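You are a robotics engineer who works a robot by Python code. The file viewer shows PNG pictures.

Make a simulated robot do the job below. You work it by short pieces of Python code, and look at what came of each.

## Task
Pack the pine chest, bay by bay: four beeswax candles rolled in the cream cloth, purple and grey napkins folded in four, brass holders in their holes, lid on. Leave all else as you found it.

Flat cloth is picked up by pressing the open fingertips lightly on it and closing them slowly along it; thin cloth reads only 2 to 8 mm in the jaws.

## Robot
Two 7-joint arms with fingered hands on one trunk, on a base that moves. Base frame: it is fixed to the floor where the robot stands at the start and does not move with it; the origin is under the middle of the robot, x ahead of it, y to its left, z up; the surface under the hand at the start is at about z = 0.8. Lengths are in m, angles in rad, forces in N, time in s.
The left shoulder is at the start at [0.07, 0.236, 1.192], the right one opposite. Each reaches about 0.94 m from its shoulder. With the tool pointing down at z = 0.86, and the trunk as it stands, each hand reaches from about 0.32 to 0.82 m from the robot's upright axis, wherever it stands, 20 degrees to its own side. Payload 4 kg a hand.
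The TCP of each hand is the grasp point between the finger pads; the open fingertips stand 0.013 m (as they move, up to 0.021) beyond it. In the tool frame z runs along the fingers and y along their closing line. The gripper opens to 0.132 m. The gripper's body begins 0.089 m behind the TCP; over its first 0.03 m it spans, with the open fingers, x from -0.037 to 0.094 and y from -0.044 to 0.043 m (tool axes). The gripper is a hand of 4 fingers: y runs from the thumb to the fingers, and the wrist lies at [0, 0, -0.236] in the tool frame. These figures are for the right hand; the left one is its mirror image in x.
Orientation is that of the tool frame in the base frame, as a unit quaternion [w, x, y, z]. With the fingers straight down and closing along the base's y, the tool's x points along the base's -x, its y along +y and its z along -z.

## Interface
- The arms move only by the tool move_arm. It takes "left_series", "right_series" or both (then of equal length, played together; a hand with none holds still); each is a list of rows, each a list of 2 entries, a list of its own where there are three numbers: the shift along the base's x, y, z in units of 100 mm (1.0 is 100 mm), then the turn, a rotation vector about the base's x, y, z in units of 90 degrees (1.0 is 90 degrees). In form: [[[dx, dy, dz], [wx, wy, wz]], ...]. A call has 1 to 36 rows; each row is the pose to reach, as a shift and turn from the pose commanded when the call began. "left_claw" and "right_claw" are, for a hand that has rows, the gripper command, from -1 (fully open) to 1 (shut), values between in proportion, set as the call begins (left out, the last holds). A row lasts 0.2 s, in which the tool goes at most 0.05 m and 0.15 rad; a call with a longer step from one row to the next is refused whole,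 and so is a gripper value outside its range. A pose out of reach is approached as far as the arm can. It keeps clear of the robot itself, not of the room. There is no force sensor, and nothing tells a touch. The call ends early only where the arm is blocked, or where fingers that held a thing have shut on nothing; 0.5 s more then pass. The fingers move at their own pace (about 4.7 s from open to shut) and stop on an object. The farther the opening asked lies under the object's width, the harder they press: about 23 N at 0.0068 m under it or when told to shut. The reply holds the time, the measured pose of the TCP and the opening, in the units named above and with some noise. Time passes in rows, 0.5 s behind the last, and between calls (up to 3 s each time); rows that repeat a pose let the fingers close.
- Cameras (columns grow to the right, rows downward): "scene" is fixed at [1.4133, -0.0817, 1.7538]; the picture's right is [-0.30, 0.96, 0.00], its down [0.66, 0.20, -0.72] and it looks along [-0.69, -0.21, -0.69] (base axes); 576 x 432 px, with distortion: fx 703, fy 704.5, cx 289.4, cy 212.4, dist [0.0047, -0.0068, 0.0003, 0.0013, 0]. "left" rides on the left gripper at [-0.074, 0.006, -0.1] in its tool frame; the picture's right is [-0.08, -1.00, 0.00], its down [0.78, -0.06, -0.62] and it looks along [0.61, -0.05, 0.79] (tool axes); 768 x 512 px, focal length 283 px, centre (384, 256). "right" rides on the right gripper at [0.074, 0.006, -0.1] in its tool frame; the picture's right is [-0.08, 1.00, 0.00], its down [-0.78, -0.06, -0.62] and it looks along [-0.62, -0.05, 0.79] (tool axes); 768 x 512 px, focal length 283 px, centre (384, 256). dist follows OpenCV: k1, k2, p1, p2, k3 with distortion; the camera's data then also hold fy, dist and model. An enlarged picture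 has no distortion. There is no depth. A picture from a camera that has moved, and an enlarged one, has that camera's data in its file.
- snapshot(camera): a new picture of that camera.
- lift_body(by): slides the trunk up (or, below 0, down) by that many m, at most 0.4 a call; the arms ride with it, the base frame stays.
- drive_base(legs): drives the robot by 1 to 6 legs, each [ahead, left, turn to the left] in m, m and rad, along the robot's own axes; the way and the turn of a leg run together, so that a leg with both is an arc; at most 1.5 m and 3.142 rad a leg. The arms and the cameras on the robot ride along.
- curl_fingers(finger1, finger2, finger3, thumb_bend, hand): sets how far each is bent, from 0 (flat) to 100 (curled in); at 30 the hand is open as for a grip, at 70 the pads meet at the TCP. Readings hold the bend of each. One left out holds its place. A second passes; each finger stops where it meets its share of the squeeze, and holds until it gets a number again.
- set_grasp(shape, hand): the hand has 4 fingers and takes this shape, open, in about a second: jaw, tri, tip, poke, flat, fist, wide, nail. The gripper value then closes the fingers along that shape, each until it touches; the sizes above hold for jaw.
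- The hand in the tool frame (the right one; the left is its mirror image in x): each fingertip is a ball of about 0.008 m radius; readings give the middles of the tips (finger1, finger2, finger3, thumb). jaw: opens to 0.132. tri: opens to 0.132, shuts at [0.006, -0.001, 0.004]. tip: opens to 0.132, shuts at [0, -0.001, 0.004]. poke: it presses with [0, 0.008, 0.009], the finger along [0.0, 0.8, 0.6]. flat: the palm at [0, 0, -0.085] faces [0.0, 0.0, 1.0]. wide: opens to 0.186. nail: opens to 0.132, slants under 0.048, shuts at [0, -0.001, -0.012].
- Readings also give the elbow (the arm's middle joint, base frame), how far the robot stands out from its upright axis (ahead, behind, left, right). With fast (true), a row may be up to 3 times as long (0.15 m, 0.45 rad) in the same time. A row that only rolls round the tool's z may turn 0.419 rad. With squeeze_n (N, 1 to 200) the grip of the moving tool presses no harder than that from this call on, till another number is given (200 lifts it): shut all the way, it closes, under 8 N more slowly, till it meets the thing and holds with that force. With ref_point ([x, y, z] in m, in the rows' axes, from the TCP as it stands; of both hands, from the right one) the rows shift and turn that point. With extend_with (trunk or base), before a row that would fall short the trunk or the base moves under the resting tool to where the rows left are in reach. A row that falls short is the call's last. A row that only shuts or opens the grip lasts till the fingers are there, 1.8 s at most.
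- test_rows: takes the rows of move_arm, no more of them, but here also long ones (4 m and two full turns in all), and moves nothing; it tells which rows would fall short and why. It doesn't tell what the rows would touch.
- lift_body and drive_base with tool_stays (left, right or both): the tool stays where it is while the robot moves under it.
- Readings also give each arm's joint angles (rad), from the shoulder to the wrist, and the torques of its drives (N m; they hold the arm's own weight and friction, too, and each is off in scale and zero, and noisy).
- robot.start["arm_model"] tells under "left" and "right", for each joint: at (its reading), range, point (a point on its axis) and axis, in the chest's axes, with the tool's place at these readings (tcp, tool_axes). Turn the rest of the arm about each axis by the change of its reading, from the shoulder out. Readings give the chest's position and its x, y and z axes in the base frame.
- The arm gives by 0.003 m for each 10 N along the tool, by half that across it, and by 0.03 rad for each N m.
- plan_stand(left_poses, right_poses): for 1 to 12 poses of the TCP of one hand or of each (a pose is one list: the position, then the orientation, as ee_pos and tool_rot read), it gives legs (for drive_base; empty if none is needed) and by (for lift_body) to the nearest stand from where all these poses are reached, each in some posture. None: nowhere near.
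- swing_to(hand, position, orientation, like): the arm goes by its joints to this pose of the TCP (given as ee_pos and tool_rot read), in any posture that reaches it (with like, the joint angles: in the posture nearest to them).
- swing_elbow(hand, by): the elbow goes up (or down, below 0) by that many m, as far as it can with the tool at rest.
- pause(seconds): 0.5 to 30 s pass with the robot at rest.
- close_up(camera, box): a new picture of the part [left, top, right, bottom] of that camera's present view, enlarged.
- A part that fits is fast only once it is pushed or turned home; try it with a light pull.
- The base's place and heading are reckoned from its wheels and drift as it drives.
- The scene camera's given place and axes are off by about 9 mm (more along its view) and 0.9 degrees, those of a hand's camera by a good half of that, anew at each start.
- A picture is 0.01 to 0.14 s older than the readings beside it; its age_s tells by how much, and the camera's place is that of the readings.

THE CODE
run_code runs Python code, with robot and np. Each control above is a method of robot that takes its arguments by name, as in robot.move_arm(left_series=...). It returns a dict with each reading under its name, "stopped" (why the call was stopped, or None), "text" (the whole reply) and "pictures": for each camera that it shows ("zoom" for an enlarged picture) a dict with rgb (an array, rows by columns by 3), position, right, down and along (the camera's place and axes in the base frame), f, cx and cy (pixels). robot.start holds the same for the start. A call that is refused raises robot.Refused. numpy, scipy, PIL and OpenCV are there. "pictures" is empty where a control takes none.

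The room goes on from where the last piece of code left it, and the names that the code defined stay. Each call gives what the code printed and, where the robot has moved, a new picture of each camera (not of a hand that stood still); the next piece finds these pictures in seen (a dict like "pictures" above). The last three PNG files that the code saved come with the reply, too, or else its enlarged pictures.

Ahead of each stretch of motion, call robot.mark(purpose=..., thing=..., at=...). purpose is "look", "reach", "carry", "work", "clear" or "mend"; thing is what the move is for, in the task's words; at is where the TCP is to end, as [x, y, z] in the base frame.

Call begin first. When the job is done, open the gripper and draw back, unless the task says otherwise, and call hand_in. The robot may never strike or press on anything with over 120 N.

Request:
begin()

```text
The code runs in /workdir/runs/start0.
time_s: 0.0
left_ee_pos: [0.4842, 0.0148, 0.97]
left_tool_rot: [-0.001, 0.001, 1.0, 0.004]
left_width: 0.132
left_shape: jaw
left_bend: [30.0, 30.0, 30.0, 30.0]
left_fingertips: [[-0.0237, 0.0747, 0.0046], [0.0004, 0.0738, 0.0052], [0.0232, 0.0745, 0.0042], [0.0006, -0.0759, 0.0041]]
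left_joint angles: [2.089, 0.202, -1.937, 1.784, -1.222, 0.442, -1.578]
left_joint torques: [20.36, 1.52, 6.88, -3.61, -0.04, -0.07, 0.09]
left_elbow: [0.3758, 0.2771, 1.3541]
right_ee_pos: [0.3781, -0.3921, 1.0104]
right_tool_rot: [-0.003, 0.002, 1.0, -0.004]
right_width: 0.132
right_shape: jaw
right_bend: [30.0, 30.0, 30.0, 30.0]
right_fingertips: [[0.0232, 0.0735, 0.0056], [-0.0004, 0.0742, 0.0043], [-0.0223, 0.0745, 0.0044], [-0.0004, -0.0748, 0.0035]]
right_joint angles: [-0.124, 2.14, 0.243, 2.255, -1.262, 0.48, 0.869]
right_joint torques: [8.79, 12.56, 6.83, -3.06, -0.01, 0.06, -0.05]
right_elbow: [0.1241, -0.5239, 1.3811]
trunk travel left (down, up): [-0.672, 0.268]
robot x, y, heading: [0.002, 0.002, -0.002]
stands out: [0.58, 0.29, 0.34, 0.61]
chest position: [0.0035, -0.0018, 1.1921]
chest axes: [[1.0, 0.0, -0.003], [0.0, 1.0, 0.0014], [0.003, -0.0014, 1.0]]
at 0 s; pictures: scene, right, left
```

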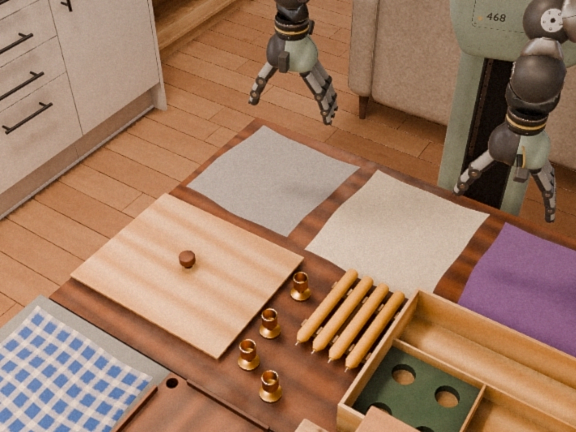

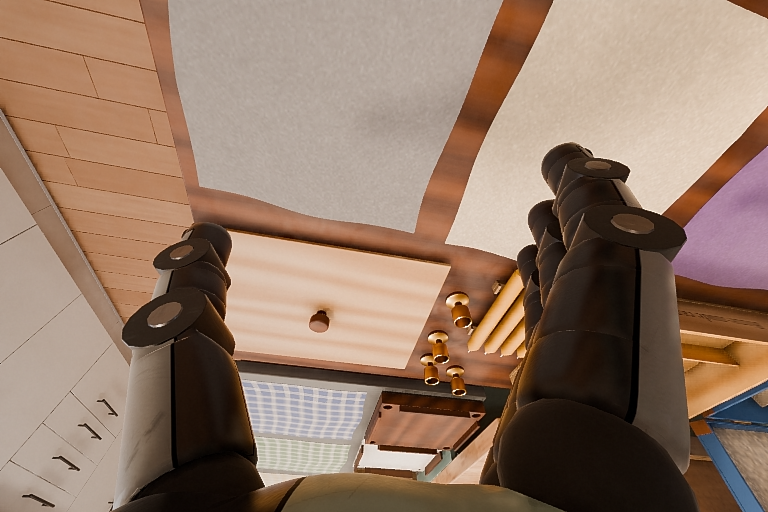

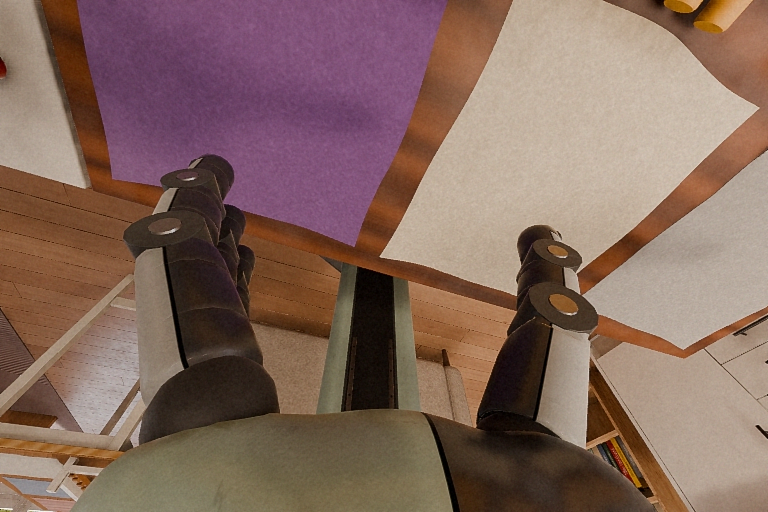

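```python
import numpy as np, cv2
from PIL import Image
S=robot.start
print(S.keys())
for k,v in S['pictures'].items():
    print(k,{a:(b if a!='rgb' else b.shape) for a,b in v.items()})
print(S['arm_model'])
print(S['text'])
def save(img,name,scale=1):
    im=Image.fromarray(img)
    if scale!=1: im=im.resize((int(im.width*scale),int(im.height*scale)),Image.LANCZOS)
    im.save(name)
r=robot.close_up(camera='scene',box=[288,216,576,432])
print(r['text'])
z1=r['pictures']['zoom']
print({a:(b if a!='rgb' else b.shape) for a,b in z1.items()})
r=robot.close_up(camera='scene',box=[0,100,400,400]); z2=r['pictures']['zoom']
r=robot.close_up(camera='scene',box=[280,130,576,352]); z3=r['pictures']['zoom']
```

```text
dict_keys(['stopped', 'text', 'time_s', 'left_ee_pos', 'left_tool_rot', 'left_width', 'left_shape', 'left_bend', 'left_fingertips', 'left_joint angles', 'left_joint torques', 'left_elbow', 'right_ee_pos', 'right_tool_rot', 'right_width', 'right_shape', 'right_bend', 'right_fingertips', 'right_joint angles', 'right_joint torques', 'right_elbow', 'trunk travel left (down, up)', 'robot x, y, heading', 'stands out', 'chest position', 'chest axes', 'pictures', 'arm_model'])
scene {'position': array([ 1.4133, -0.0817,  1.7538]), 'right': array([-0.2964,  0.9551,  0.    ]), 'down': array([ 0.6589,  0.2045, -0.7239]), 'along': array([-0.6913, -0.2145, -0.6899]), 'f': 703.0, 'cx': 289.4, 'cy': 212.4, 'fy': 704.5, 'dist': array([ 0.0047, -0.0068,  0.0003,  0.0013,  0.    ]), 'model': 'radial', 'age_s': 0.099, 'rgb': (432, 576, 3)}
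right {'position': array([ 0.3047, -0.3855,  1.1105]), 'right': array([ 0.081 ,  0.9967, -0.0069]), 'down': array([ 0.7878, -0.0598,  0.613 ]), 'along': array([ 0.6106, -0.0551, -0.7901]), 'f': 283.4, 'cx': 384.0, 'cy': 256.0, 'age_s': 0.05, 'rgb': (512, 768, 3)}
left {'position': array([0.5587, 0.0192, 1.0702]), 'right': array([ 0.0765, -0.9971, -0.0075]), 'down': array([-0.7835, -0.0647,  0.618 ]), 'along': array([-0.6166, -0.0414, -0.7861]), 'f': 283.4, 'cx': 384.0, 'cy': 256.0, 'age_s': 0.023, 'rgb': (512, 768, 3)}
{'left': {'at': [2.08829, 0.20211, -1.93662, 1.78303, -1.22086, 0.44087, -1.57865], 'range': [[-1.15192, 2.96706], [-0.40143, 2.56563], [-2.56563, 2.56563], [0.03491, 2.51327], [-1.46608, 1.46608], [-2.00713, 2.00713], [-3.00197, 3.00197]], 'point': [[0.0665, 0.164, 0.0002], [0.0665, 0.2372, 0.0001], [0.155, 0.2582, 0.0509], [0.3724, 0.2785, 0.1625], [0.4438, 0.0161, 0.0881], [0.4776, 0.0166, 0.0173], [0.4778, 0.0169, -0.0377]], 'axis': [[0.0, -1.0, 0.0014], [-0.4973, 0.0012, 0.8676], [-0.8499, -0.2015, -0.4869], [0.4021, 0.3493, -0.8464], [-0.9026, -0.0041, -0.4305], [-0.0067, 1.0, 0.0045], [-0.0041, -0.0045, 1.0]], 'slides': [False, False, False, False, False, False, False], 'tcp': [0.4786, 0.0177, -0.219], 'tool_axes': [[-1.0, 0.0011, -0.0041], [0.0011, 1.0, 0.0045], [0.0041, 0.0045, -1.0]]}, 'right': {'at': [-0.12374, 2.1396, 0.2419, 2.25549, -1.2624, 0.47979, 0.86987], 'range': [[-1.15192, 2.96706], [-0.40143, 2.56563], [-2.56563, 2.56563], [0.03491, 2.51327], [-1.46608, 1.46608], [-2.00713, 2.00713], [-3.00197, 3.00197]], 'point': [[0.0665, -0.1605, 0.0007], [0.0665, -0.2338, 0.0008], [0.0732, -0.3215, 0.0567], [0.12, -0.5221, 0.1896], [0.3442, -0.3628, 0.1274], [0.3718, -0.387, 0.058], [0.3719, -0.3875, 0.003]], 'axis': [[0.0, -1.0, 0.0014], [-0.9927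, 0.0002, 0.1205], [0.0649, -0.8418, 0.5359], [-0.1393, 0.5242, 0.8401], [0.6752, -0.5703, 0.4678], [0.6478, 0.7617, -0.0065], [0.0012, -0.0095, -1.0]], 'slides': [False, False, False, False, False, False, False], 'tcp': [0.3721, -0.3892, -0.1783], 'tool_axes': [[-1.0, 0.0037, -0.0012], [0.0037, 0.9999, -0.0095], [0.0012, -0.0095, -1.0]]}}
time_s: 0.0
left_ee_pos: [0.4842, 0.0148, 0.97]
left_tool_rot: [-0.001, 0.001, 1.0, 0.004]
left_width: 0.132
left_shape: jaw
left_bend: [30.0, 30.0, 30.0, 30.0]
left_fingertips: [[-0.0237, 0.0747, 0.0046], [0.0004, 0.0738, 0.0052], [0.0232, 0.0745, 0.0042], [0.0006, -0.0759, 0.0041]]
left_joint angles: [2.089, 0.202, -1.937, 1.784, -1.222, 0.442, -1.578]
left_joint torques: [20.36, 1.52, 6.88, -3.61, -0.04, -0.07, 0.09]
left_elbow: [0.3758, 0.2771, 1.3541]
right_ee_pos: [0.3781, -0.3921, 1.0104]
right_tool_rot: [-0.003, 0.002, 1.0, -0.004]
right_width: 0.132
right_shape: jaw
right_bend: [30.0, 30.0, 30.0, 30.0]
right_fingertips: [[0.0232, 0.0735, 0.0056], [-0.0004, 0.0742, 0.0043], [-0.0223, 0.0745, 0.0044], [-0.0004, -0.0748, 0.0035]]
right_joint angles: [-0.124, 2.14, 0.243, 2.255, -1.262, 0.48, 0.869]
right_joint torques: [8.79, 12.56, 6.83, -3.06, -0.01, 0.06, -0.05]
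right_elbow: [0.1241, -0.5239, 1.3811]
trunk travel left (down, up): [-0.672, 0.268]
robot x, y, heading: [0.002, 0.002, -0.002]
stands out: [0.58, 0.29, 0.34, 0.61]
chest position: [0.0035, -0.0018, 1.1921]
chest axes: [[1.0, 0.0, -0.003], [0.0, 1.0, 0.0014], [0.003, -0.0014, 1.0]]
2.00 times; it has an f, cx and cy of its own
{'position': array([ 1.4133, -0.0817,  1.7538]), 'right': array([-0.2964,  0.9551,  0.    ]), 'down': array([ 0.6589,  0.2045, -0.7239]), 'along': array([-0.6913, -0.2145, -0.6899]), 'f': 1408.7, 'cx': 2.8, 'cy': -5.5, 'age_s': 0.099, 'rgb': (435, 576, 3)}
at 0 s; pictures: 002_zoom.png, 003_zoom.png, 004_zoom.png
```

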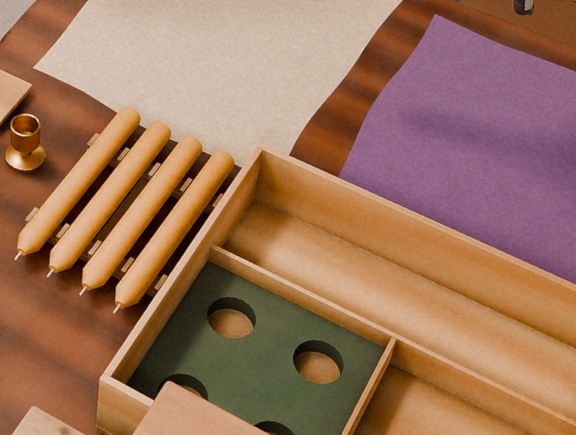

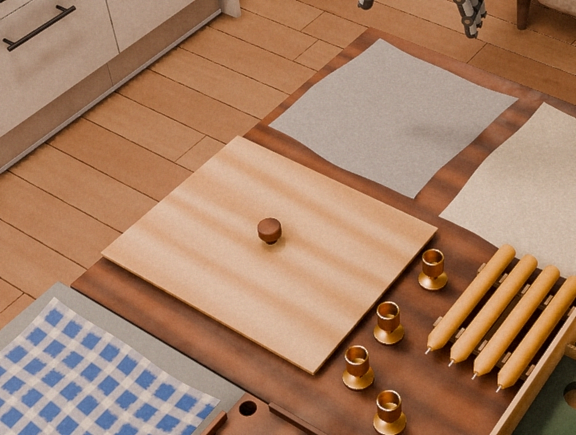

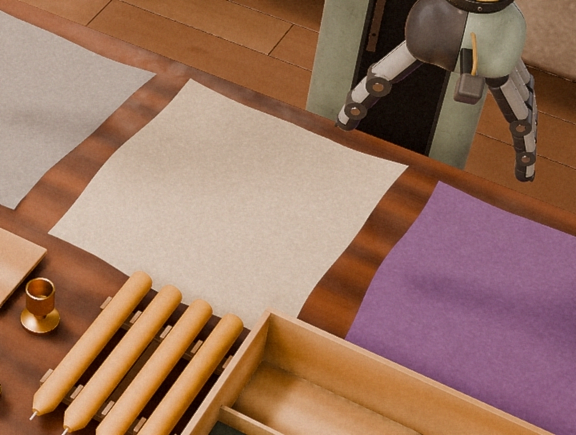

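```python
from scipy.spatial.transform import Rotation as Rot
def ray(p,u,v):
    fx=p['f']; fy=p.get('fy',fx)
    if 'dist' in p:
        K=np.array([[fx,0,p['cx']],[0,fy,p['cy']],[0,0,1]])
        x,y=cv2.undistortPoints(np.array([[[u,v]]],float),K,np.array(p['dist'],float))[0,0]
    else: x=(u-p['cx'])/fx; y=(v-p['cy'])/fy
    d=x*np.array(p['right'])+y*np.array(p['down'])+np.array(p['along'])
    return np.array(p['position'],float), d/np.linalg.norm(d)
def hit(p,u,v,z=0.8):
    o,d=ray(p,u,v); return o+d*(z-o[2])/d[2]
def proj(p,P):
    P=np.asarray(P,float); q=P-np.array(p['position'])
    X=q@np.array(p['right']);Y=q@np.array(p['down']);Z=q@np.array(p['along'])
    Z=np.where(Z<1e-3,np.nan,Z)
    x=X/Z;y=Y/Z
    if 'dist' in p:
        k1,k2,p1,p2,k3=p['dist']; r2=x*x+y*y; c=1+k1*r2+k2*r2**2+k3*r2**3
        x,y=x*c+2*p1*x*y+p2*(r2+2*x*x), y*c+p1*(r2+2*y*y)+2*p2*x*y
    return np.stack([p['f']*x+p['cx'],p.get('fy',p['f'])*y+p['cy']],-1)
def tri(obs):
    A=np.zeros((3,3));b=np.zeros(3);rs=[]
    for p,u,v in obs:
        o,d=ray(p,u,v);M=np.eye(3)-np.outer(d,d);A+=M;b+=M@o;rs.append((o,M))
    X=np.linalg.solve(A,b)
    return X,[float(np.linalg.norm(M@(X-o))) for o,M in rs]
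def top(p,z=0.8,xr=(0.2,1.1),yr=(-0.7,0.6),res=0.0012,grid=0.1,name=None):
    # up = +x, left = +y
    xs=np.arange(xr[1],xr[0],-res); ys=np.arange(yr[1],yr[0],-res)
    X,Y=np.meshgrid(xs,ys,indexing='ij')
    uv=proj(p,np.stack([X,Y,np.full_like(X,z)],-1)); uv=np.nan_to_num(uv,nan=-100).astype(np.float32)
    im=cv2.remap(p['rgb'],uv[...,0],uv[...,1],cv2.INTER_CUBIC)
    im=np.ascontiguousarray(im)
    if grid:
        ov=im.copy()
        for x in np.arange(np.ceil(xr[0]/grid)*grid,xr[1],grid):
            r=int(round((xr[1]-x)/res)); cv2.line(ov,(0,r),(im.shape[1],r),(0,255,255),1); cv2.putText(im,f'{x:.2f}',(2,r-2),0,0.4,(0,255,255),1);cv2.putText(ov,f'{x:.2f}',(2,r-2),0,0.4,(0,255,255),1)
        for y in np.arange(np.ceil(yr[0]/grid)*grid,yr[1],grid):
            c=int(round((yr[1]-y)/res)); cv2.line(ov,(c,0),(c,im.shape[0]),(0,255,255),1); cv2.putText(im,f'{y:.2f}',(c+2,12),0,0.4,(0,255,255),1);cv2.putText(ov,f'{y:.2f}',(c+2,12),0,0.4,(0,255,255),1)
        im=cv2.addWeighted(im,0.6,ov,0.4,0)
    if name: save(im,name)
    return im
P0=S['pictures']
sc,L,R=P0['scene'],P0['left'],P0['right']
print('cream near-left corner',tri([(sc,489,214),(L,381,257)]))
print('cream far-right',tri([(sc,306,249),(L,759,108),(R,445,243)]))
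print('cream near right',tri([(sc,378,171),(L,585,290)]))
print('purple near right',tri([(sc,505,225),(L,355,246)]))
print('grey near right',tri([(sc,263,127),(L,684,349)]))
print('grey far right',tri([(sc,187,186),(R,200,186)]))
print('grey far left',tri([(sc,287,237),(R,415,233)]))
top(sc,name='t1.png');top(L,name='t2.png');top(R,name='t3.png')
```

```text
cream near-left corner (array([0.32413322, 0.00291358, 0.77743776]), [0.00516261109520992, 0.005162611095209895])
cream far-right (array([ 0.53356515, -0.32088961,  0.78819654]), [0.0017650929346372274, 0.004075597797060851, 0.0033527958069112743])
cream near right (array([ 0.33990706, -0.22963093,  0.84014554]), [0.0062908696201259585, 0.006290869620126087])
purple near right (array([0.33747987, 0.03739182, 0.77174259]), [0.0051018202793218686, 0.005101820279321911])
grey near right (array([ 0.17242232, -0.52979335,  0.77648324]), [0.00451242897422005, 0.0045124289742201])
grey far right (array([ 0.42908356, -0.61476486,  0.7881866 ]), [0.005842642868949104, 0.005842642868949031])
grey far left (array([ 0.5155776 , -0.36410172,  0.79178706]), [0.0009183074393561778, 0.0009183074393561768])
at 0 s; pictures: t1.png, t2.png, t3.png
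```

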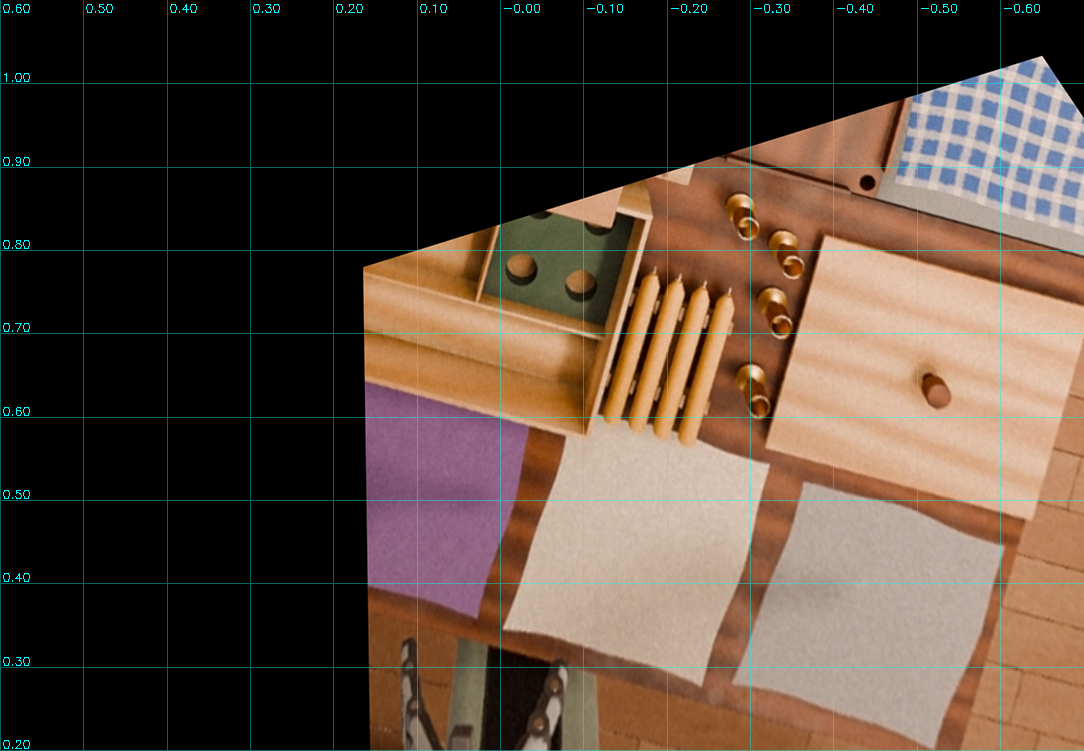

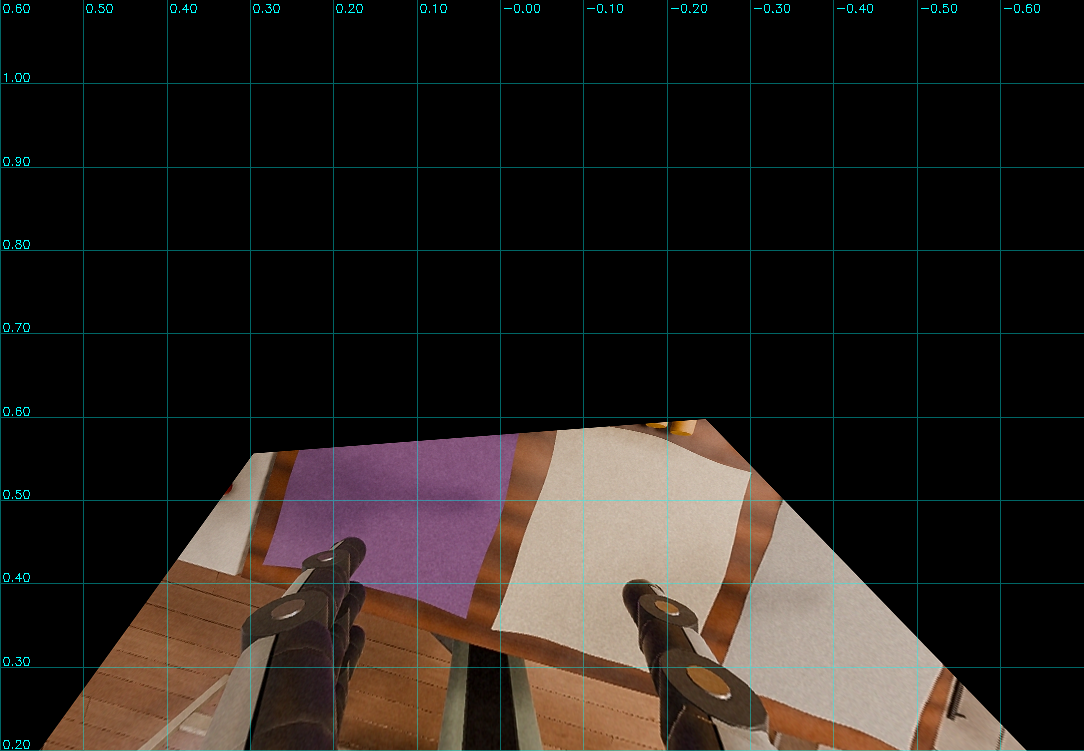

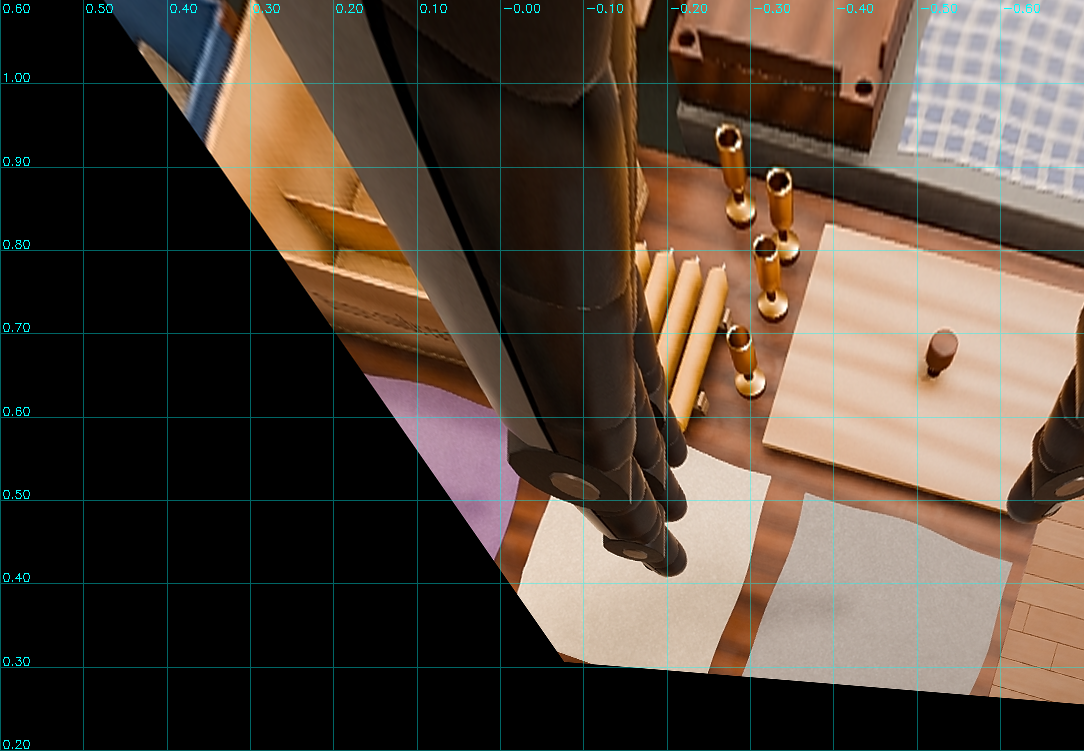

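```python
def zoom(cam,box,name=None,scale=1):
    r=robot.close_up(camera=cam,box=[int(b) for b in box]); z=r['pictures']['zoom']
    if name: save(z['rgb'],name,scale)
    return z
za=zoom('right',[648,250,768,450]); save(za['rgb'][::-1,::-1],'a.png')
zb=zoom('right',[400,250,560,410]); save(zb['rgb'][::-1,::-1],'b.png')
zc=zoom('scene',[280,255,424,385],'c.png',1.5)
```

```text
at 0 s; pictures: a.png, b.png, c.png
```

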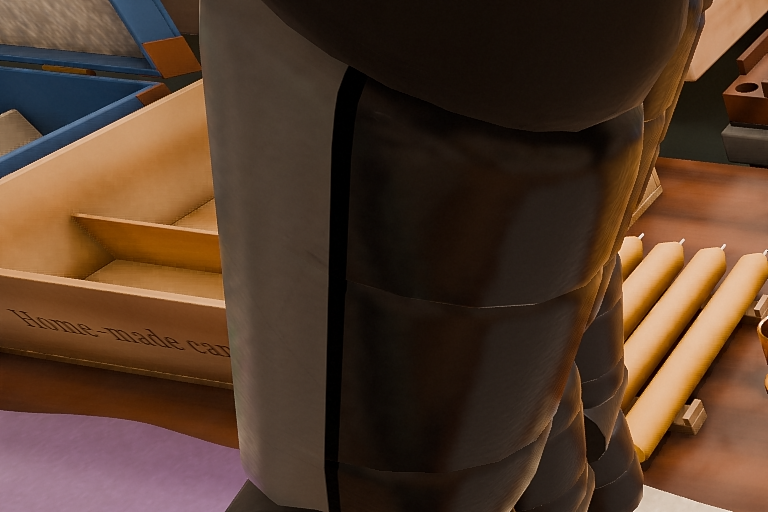

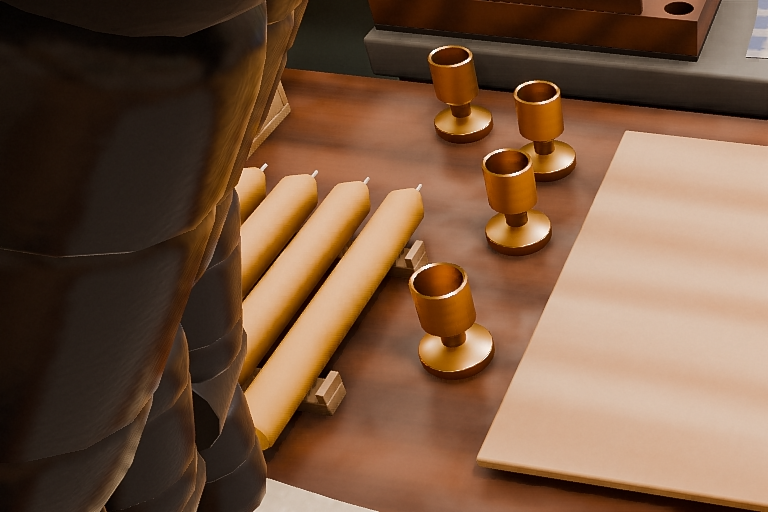

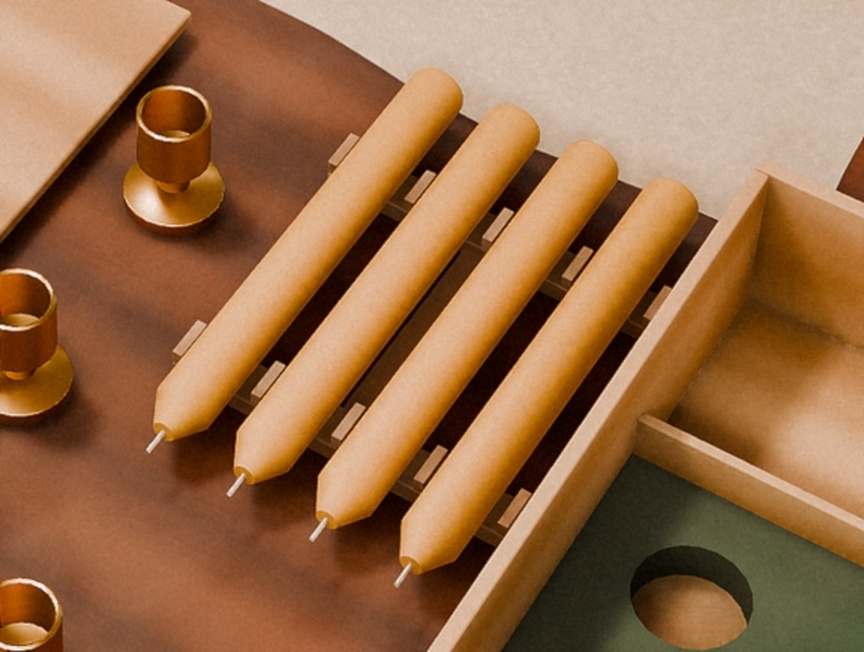

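```python
za=zoom('scene',[280,340,456,432],'a.png',1.6)
zb=zoom('scene',[420,290,576,432],'b.png',1.5)
zc=zoom('scene',[220,260,330,410],'c.png',1.6)
```

```text
at 0 s; pictures: a.png, b.png, c.png
```

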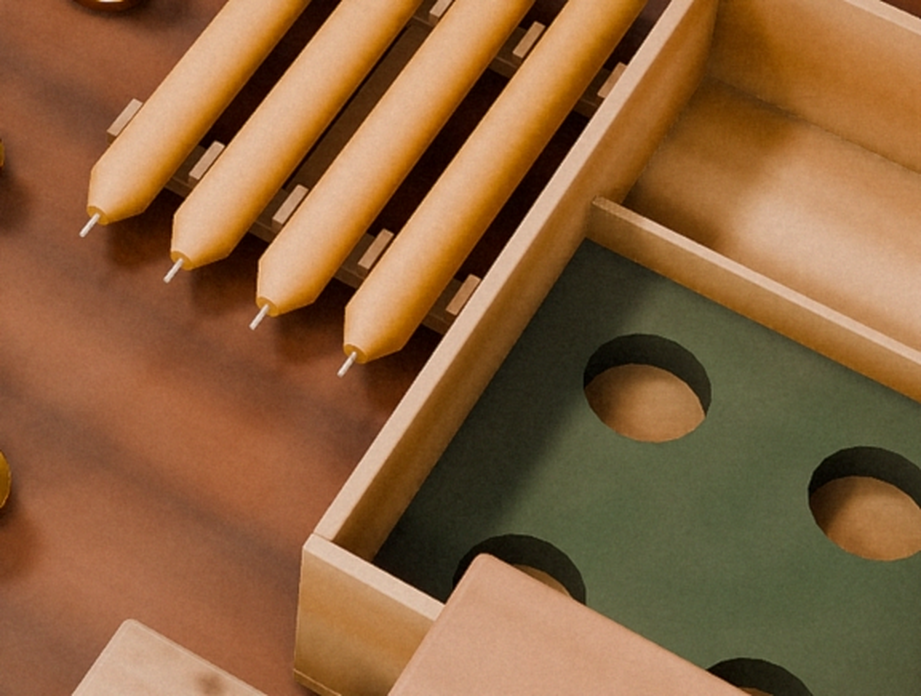

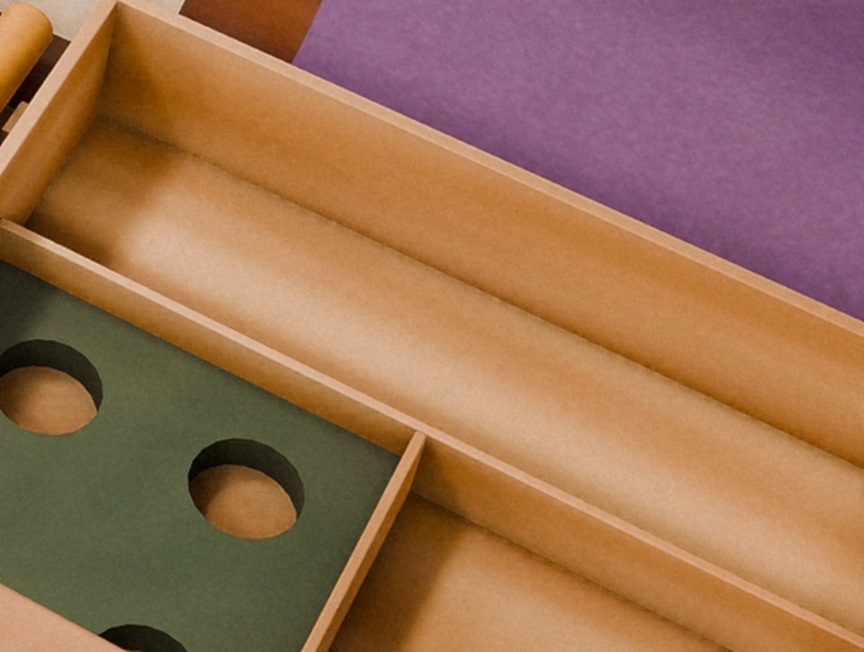

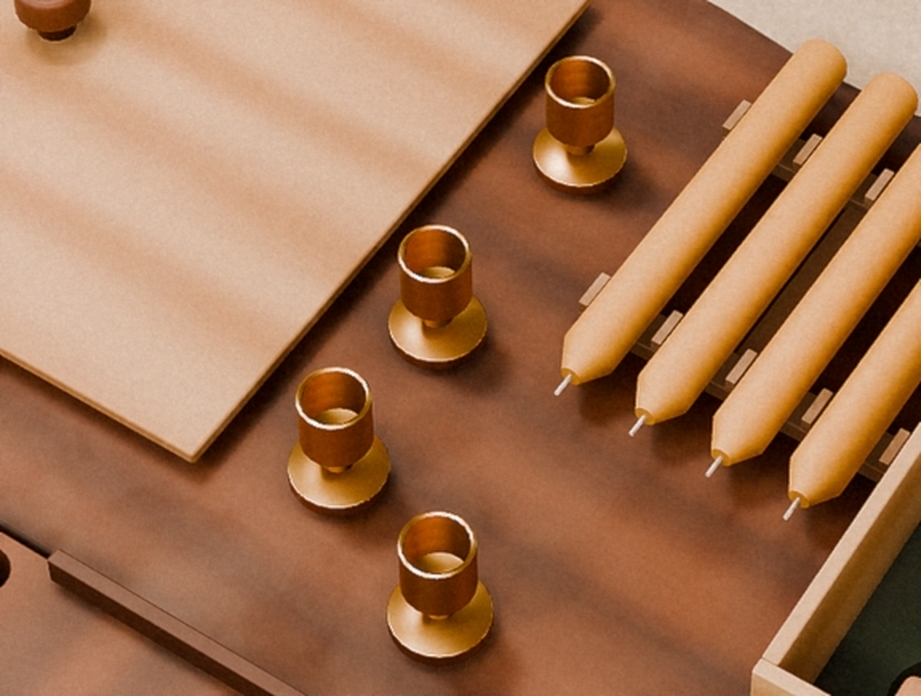

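```python
import time,pickle
SZ={'scene':(576,432),'left':(768,512),'right':(768,512)}
def mosaic(cam,k=3,box=None):
    W,H=SZ[cam]
    if box is None: box=[0,0,W,H]
    tw,th=W/k,H/k
    nx=int(np.ceil((box[2]-box[0])/tw-1e-6)); ny=int(np.ceil((box[3]-box[1])/th-1e-6))
    tiles=[]
    for j in range(ny):
        for i in range(nx):
            x0=min(box[0]+i*tw,W-tw); y0=min(box[1]+j*th,H-th)
            b=[max(0,int(x0)-2),max(0,int(y0)-2),min(W,int(np.ceil(x0+tw))+2),min(H,int(np.ceil(y0+th))+2)]
            tiles.append(robot.close_up(camera=cam,box=b)['pictures']['zoom'])
    f0=703.0 if cam=='scene' else 283.4
    c0=(289.4,212.4) if cam=='scene' else (384.,256.)
    f=f0*k; cx=(c0[0]-box[0])*k; cy=(c0[1]-box[1])*k
    w=int((box[2]-box[0])*k); h=int((box[3]-box[1])*k)
    out=np.zeros((h,w,3),np.uint8)
    for t in tiles:
        s=t['f']/f
        M=np.array([[s,0,t['cx']-s*cx],[0,s,t['cy']-s*cy]])
        im=cv2.warpAffine(t['rgb'],M,(w,h),flags=cv2.INTER_CUBIC|cv2.WARP_INVERSE_MAP,borderMode=cv2.BORDER_REPLICATE)
        m=cv2.warpAffine(np.ones(t['rgb'].shape[:2],np.uint8),M,(w,h),flags=cv2.INTER_NEAREST|cv2.WARP_INVERSE_MAP)
        out[m>0]=im[m>0]
    p={a:np.mean([t[a] for t in tiles],0) for a in ['position','right','down','along']}
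    p.update(f=f,cx=cx,cy=cy,rgb=out,cam=cam)
    return p
t0=time.time()
Ms=mosaic('scene',4);print(time.time()-t0)
Ml=mosaic('left',3);Mr=mosaic('right',3);print(time.time()-t0)
save(Ms['rgb'],'a.png',0.6);save(Ml['rgb'],'b.png',0.6);save(Mr['rgb'],'c.png',0.6)
for m in (Ms,Ml,Mr): print({a:b for a,b in m.items() if a!='rgb'})
```

```text
7.237419843673706
16.699337005615234
{'position': array([ 1.4133, -0.0817,  1.7538]), 'right': array([-0.2964,  0.9551,  0.    ]), 'down': array([ 0.6589,  0.2045, -0.7239]), 'along': array([-0.6913, -0.2145, -0.6899]), 'f': 2812.0, 'cx': 1157.6, 'cy': 849.6, 'cam': 'scene'}
{'position': array([0.5587, 0.0192, 1.0702]), 'right': array([ 0.0765, -0.9971, -0.0075]), 'down': array([-0.7835, -0.0647,  0.618 ]), 'along': array([-0.6166, -0.0414, -0.7861]), 'f': 850.1999999999999, 'cx': 1152.0, 'cy': 768.0, 'cam': 'left'}
{'position': array([ 0.3047, -0.3855,  1.1105]), 'right': array([ 0.081 ,  0.9967, -0.0069]), 'down': array([ 0.7878, -0.0598,  0.613 ]), 'along': array([ 0.6106, -0.0551, -0.7901]), 'f': 850.1999999999999, 'cx': 1152.0, 'cy': 768.0, 'cam': 'right'}
at 0 s; pictures: a.png, b.png, c.png
```

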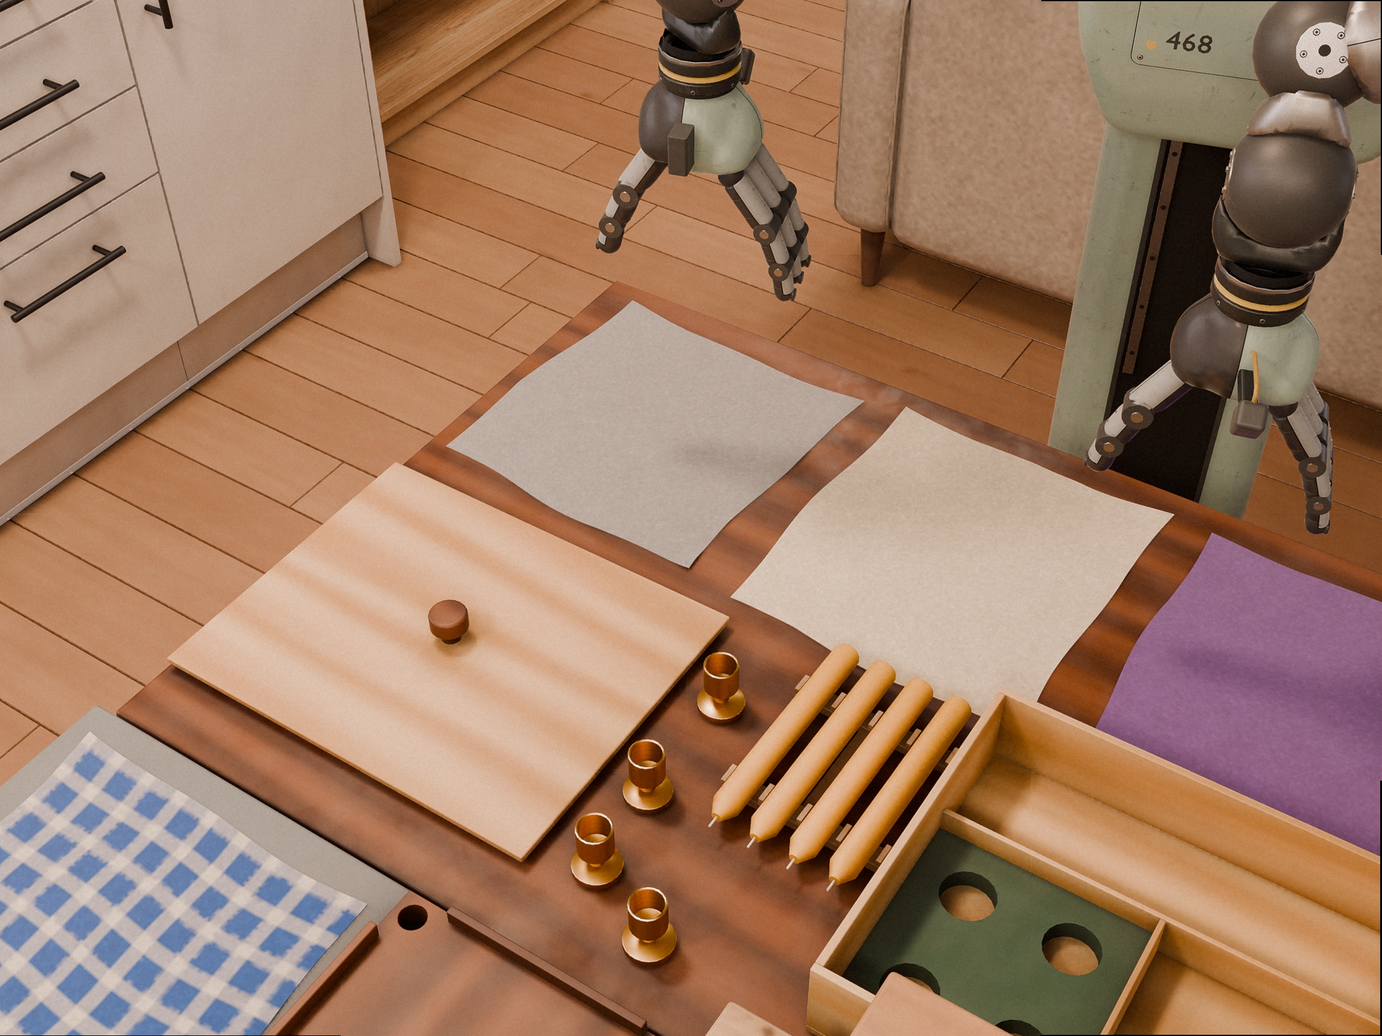

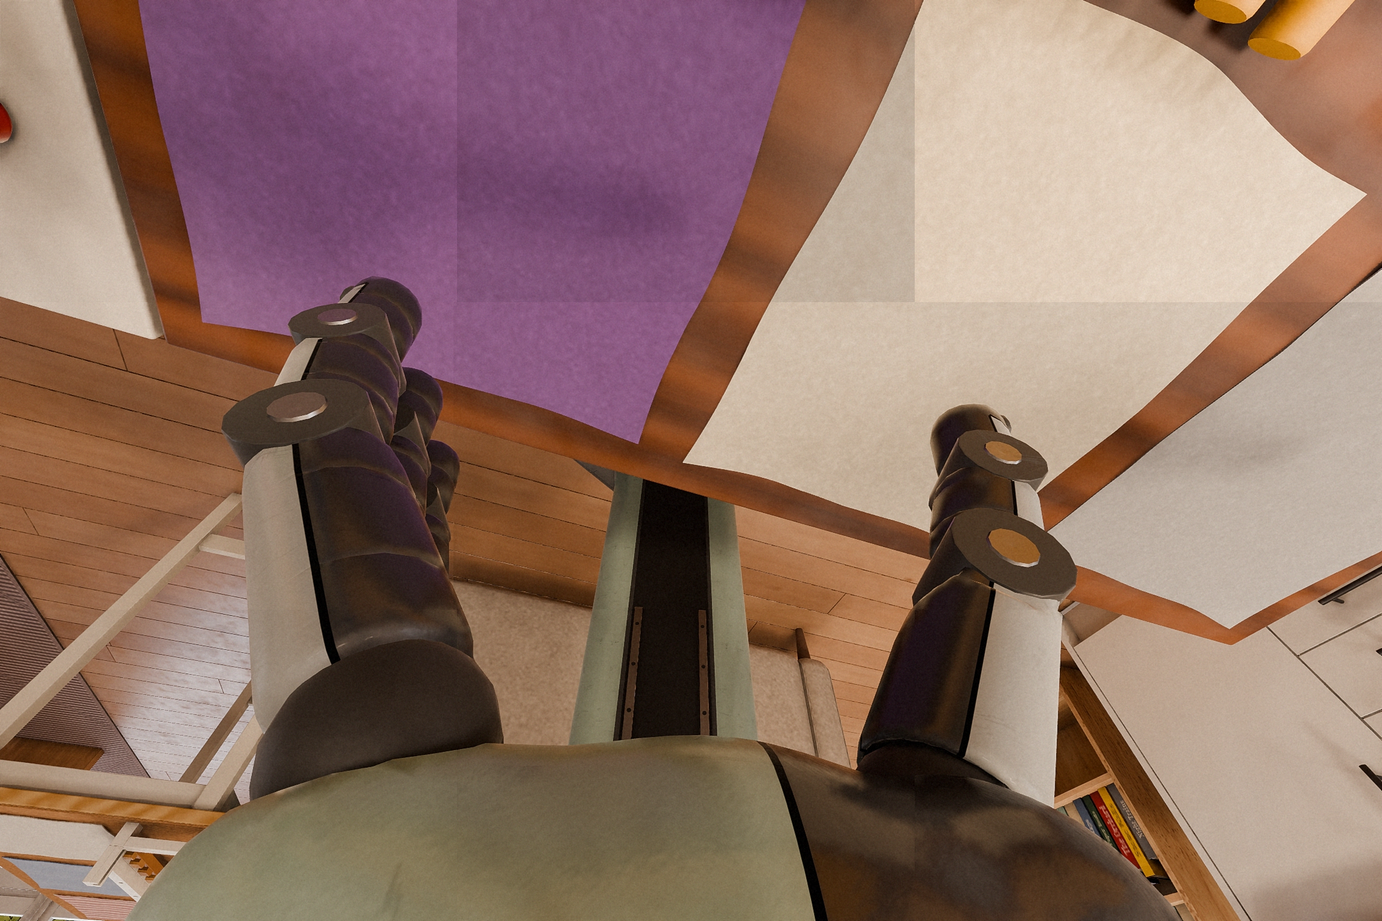

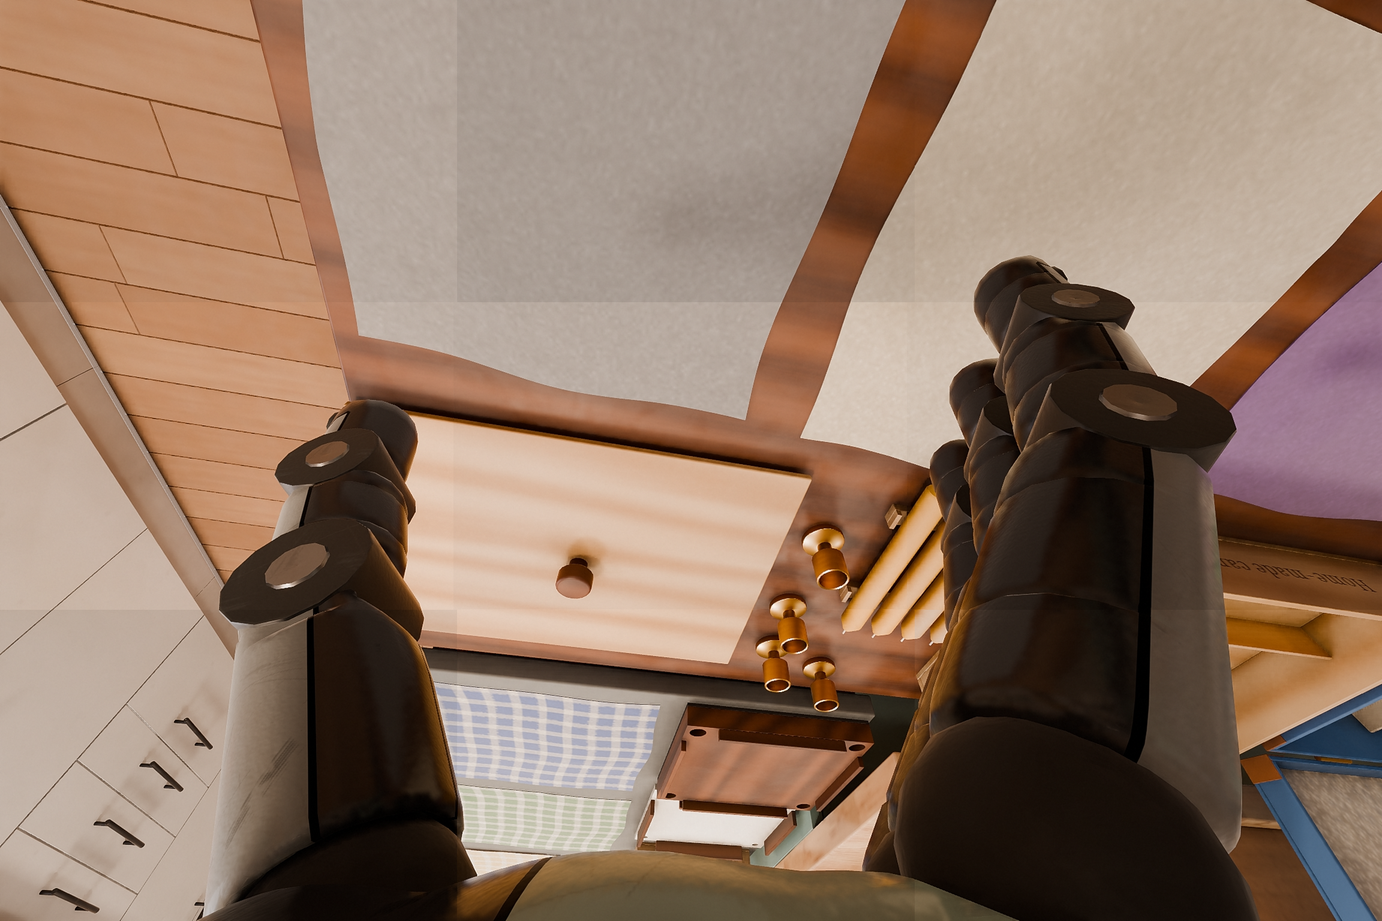

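```python
def quat2R(q): return Rot.from_quat([q[1],q[2],q[3],q[0]]).as_matrix()
def R2quat(Rm):
    x,y,z,w=Rot.from_matrix(Rm).as_quat(); return [w,x,y,z]
def tips_world(rd,h):
    return np.array(rd[h+'_ee_pos'])+np.array(rd[h+'_fingertips'])@quat2R(rd[h+'_tool_rot']).T
def sphere_outline(p,C,r,n=48):
    o=np.array(p['position']);d=C-o;D=np.linalg.norm(d);d/=D
    a=np.cross(d,[0.3,0.5,0.8]);a/=np.linalg.norm(a);b=np.cross(d,a)
    c=o+d*(D-r*r/D);rr=r*np.sqrt(1-r*r/D/D);t=np.linspace(0,2*np.pi,n)
    return proj(p,c+rr*(np.outer(np.cos(t),a)+np.outer(np.sin(t),b)))
def crop(p,c,half=60,out=360,polys=(),label='',ticks=True,gamma=1.0):
    s=out/(2*half)
    M=np.array([[1/s,0,c[0]-half],[0,1/s,c[1]-half]])
    im=cv2.warpAffine(p['rgb'],M,(out,out),flags=cv2.INTER_CUBIC|cv2.WARP_INVERSE_MAP)
    if gamma!=1: im=(255*(im/255.)**gamma).astype(np.uint8)
    im=np.ascontiguousarray(im)
    for pl in polys:
        q=((np.asarray(pl)-[c[0]-half,c[1]-half])*s)
        q=q[np.isfinite(q).all(1)]
        if len(q)==1: cv2.drawMarker(im,tuple(int(round(a)) for a in q[0]),(0,255,0),cv2.MARKER_CROSS,11,1)
        elif len(q)>1: cv2.polylines(im,[(q*16).astype(np.int32)],False,(0,255,0),1,cv2.LINE_AA,4)
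    cv2.putText(im,label,(4,14),0,0.45,(0,255,255),1)
    return im
def tile(ims,nc=4,name=None):
    h,w=ims[0].shape[:2]; nr=(len(ims)+nc-1)//nc
    o=np.zeros((nr*h,nc*w,3),np.uint8)
    for i,im in enumerate(ims): o[i//nc*h:i//nc*h+h,i%nc*w:i%nc*w+w]=im
    if name: save(o,name)
    return o
ims=[]
for p,h in ((Ml,'left'),(Mr,'right')):
    T=tips_world(S,h)
    pl=[sphere_outline(p,t,0.008) for t in T]
    for i in range(4): ims.append(crop(p,proj(p,T[i]),110,360,pl,f'{h}{i}',gamma=0.6))
for h in ('left','right'):
    T=tips_world(S,h);pl=[sphere_outline(Ms,t,0.008) for t in T]
    for i in (1,3): ims.append(crop(Ms,proj(Ms,T[i])-[0,40],110,360,pl,f'scene {h}{i}',gamma=0.6))
tile(ims,4,'a.png')
```

```text
at 0 s; pictures: a.png
```

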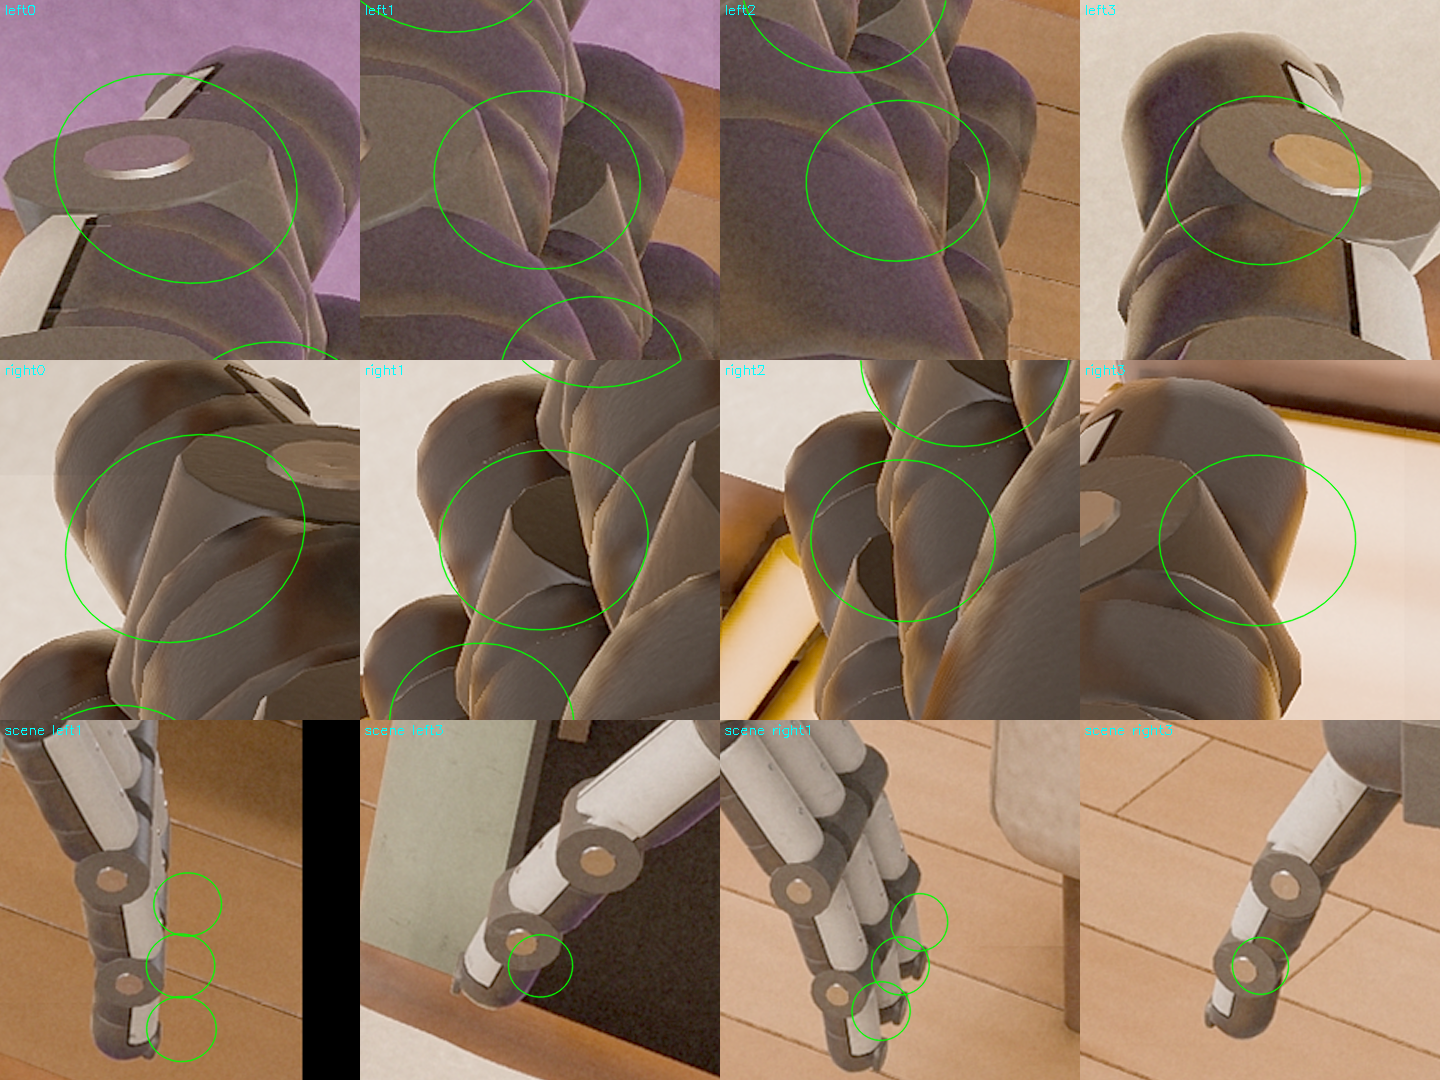

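```python
F0={'s':dict(gNR=(632,301),gNL=(864,401),gFR=(447,446),gFL=(690,568),cNR=(906,407),cNL=(1174,515),cFR=(730,597),pNR=(1211,533),tNR=(613,283),lidNL=(729,618),lidFL=(523,857),lidFR=(168,659),lidNR=(396,463),knob=(448,612),h1=(721,664),h2=(646,752),h3=(594,826),h4=(647,901),w1=(710,826),w2=(749,848),w3=(787,869),w4=(828,891),chk=(366,904),hole=(412,916)),
'l':dict(pNL=(202,322),pNR=(639,443),cNL=(683,462),cFR=(1367,194),gNR=(1231,628),tNR=(1232,645)),
'r':dict(gFR=(358,335),gFL=(746,419),cFR=(801,438),lidNL=(812,479),lidFL=(729,663),knob=(573,581),h1=(833,577),h2=(795,646),h3=(777,685),h4=(826,705),w1=(842,634),w2=(872,638),w3=(902,641),chk=(660,705),hole=(698,733))}
V={'s':Ms,'l':Ml,'r':Mr}
OB={k:{n:np.array(c)/0.6+0.33 for n,c in d.items()} for k,d in F0.items()}
def show_obs(k,name,half=30,nc=6,out=240):
    return tile([crop(V[k],c,half,out,[[c]],n) for n,c in OB[k].items()],nc,name)
show_obs('s','a.png');show_obs('l','b.png');show_obs('r','c.png')
```

```text
at 0 s; pictures: a.png, b.png, c.png
```

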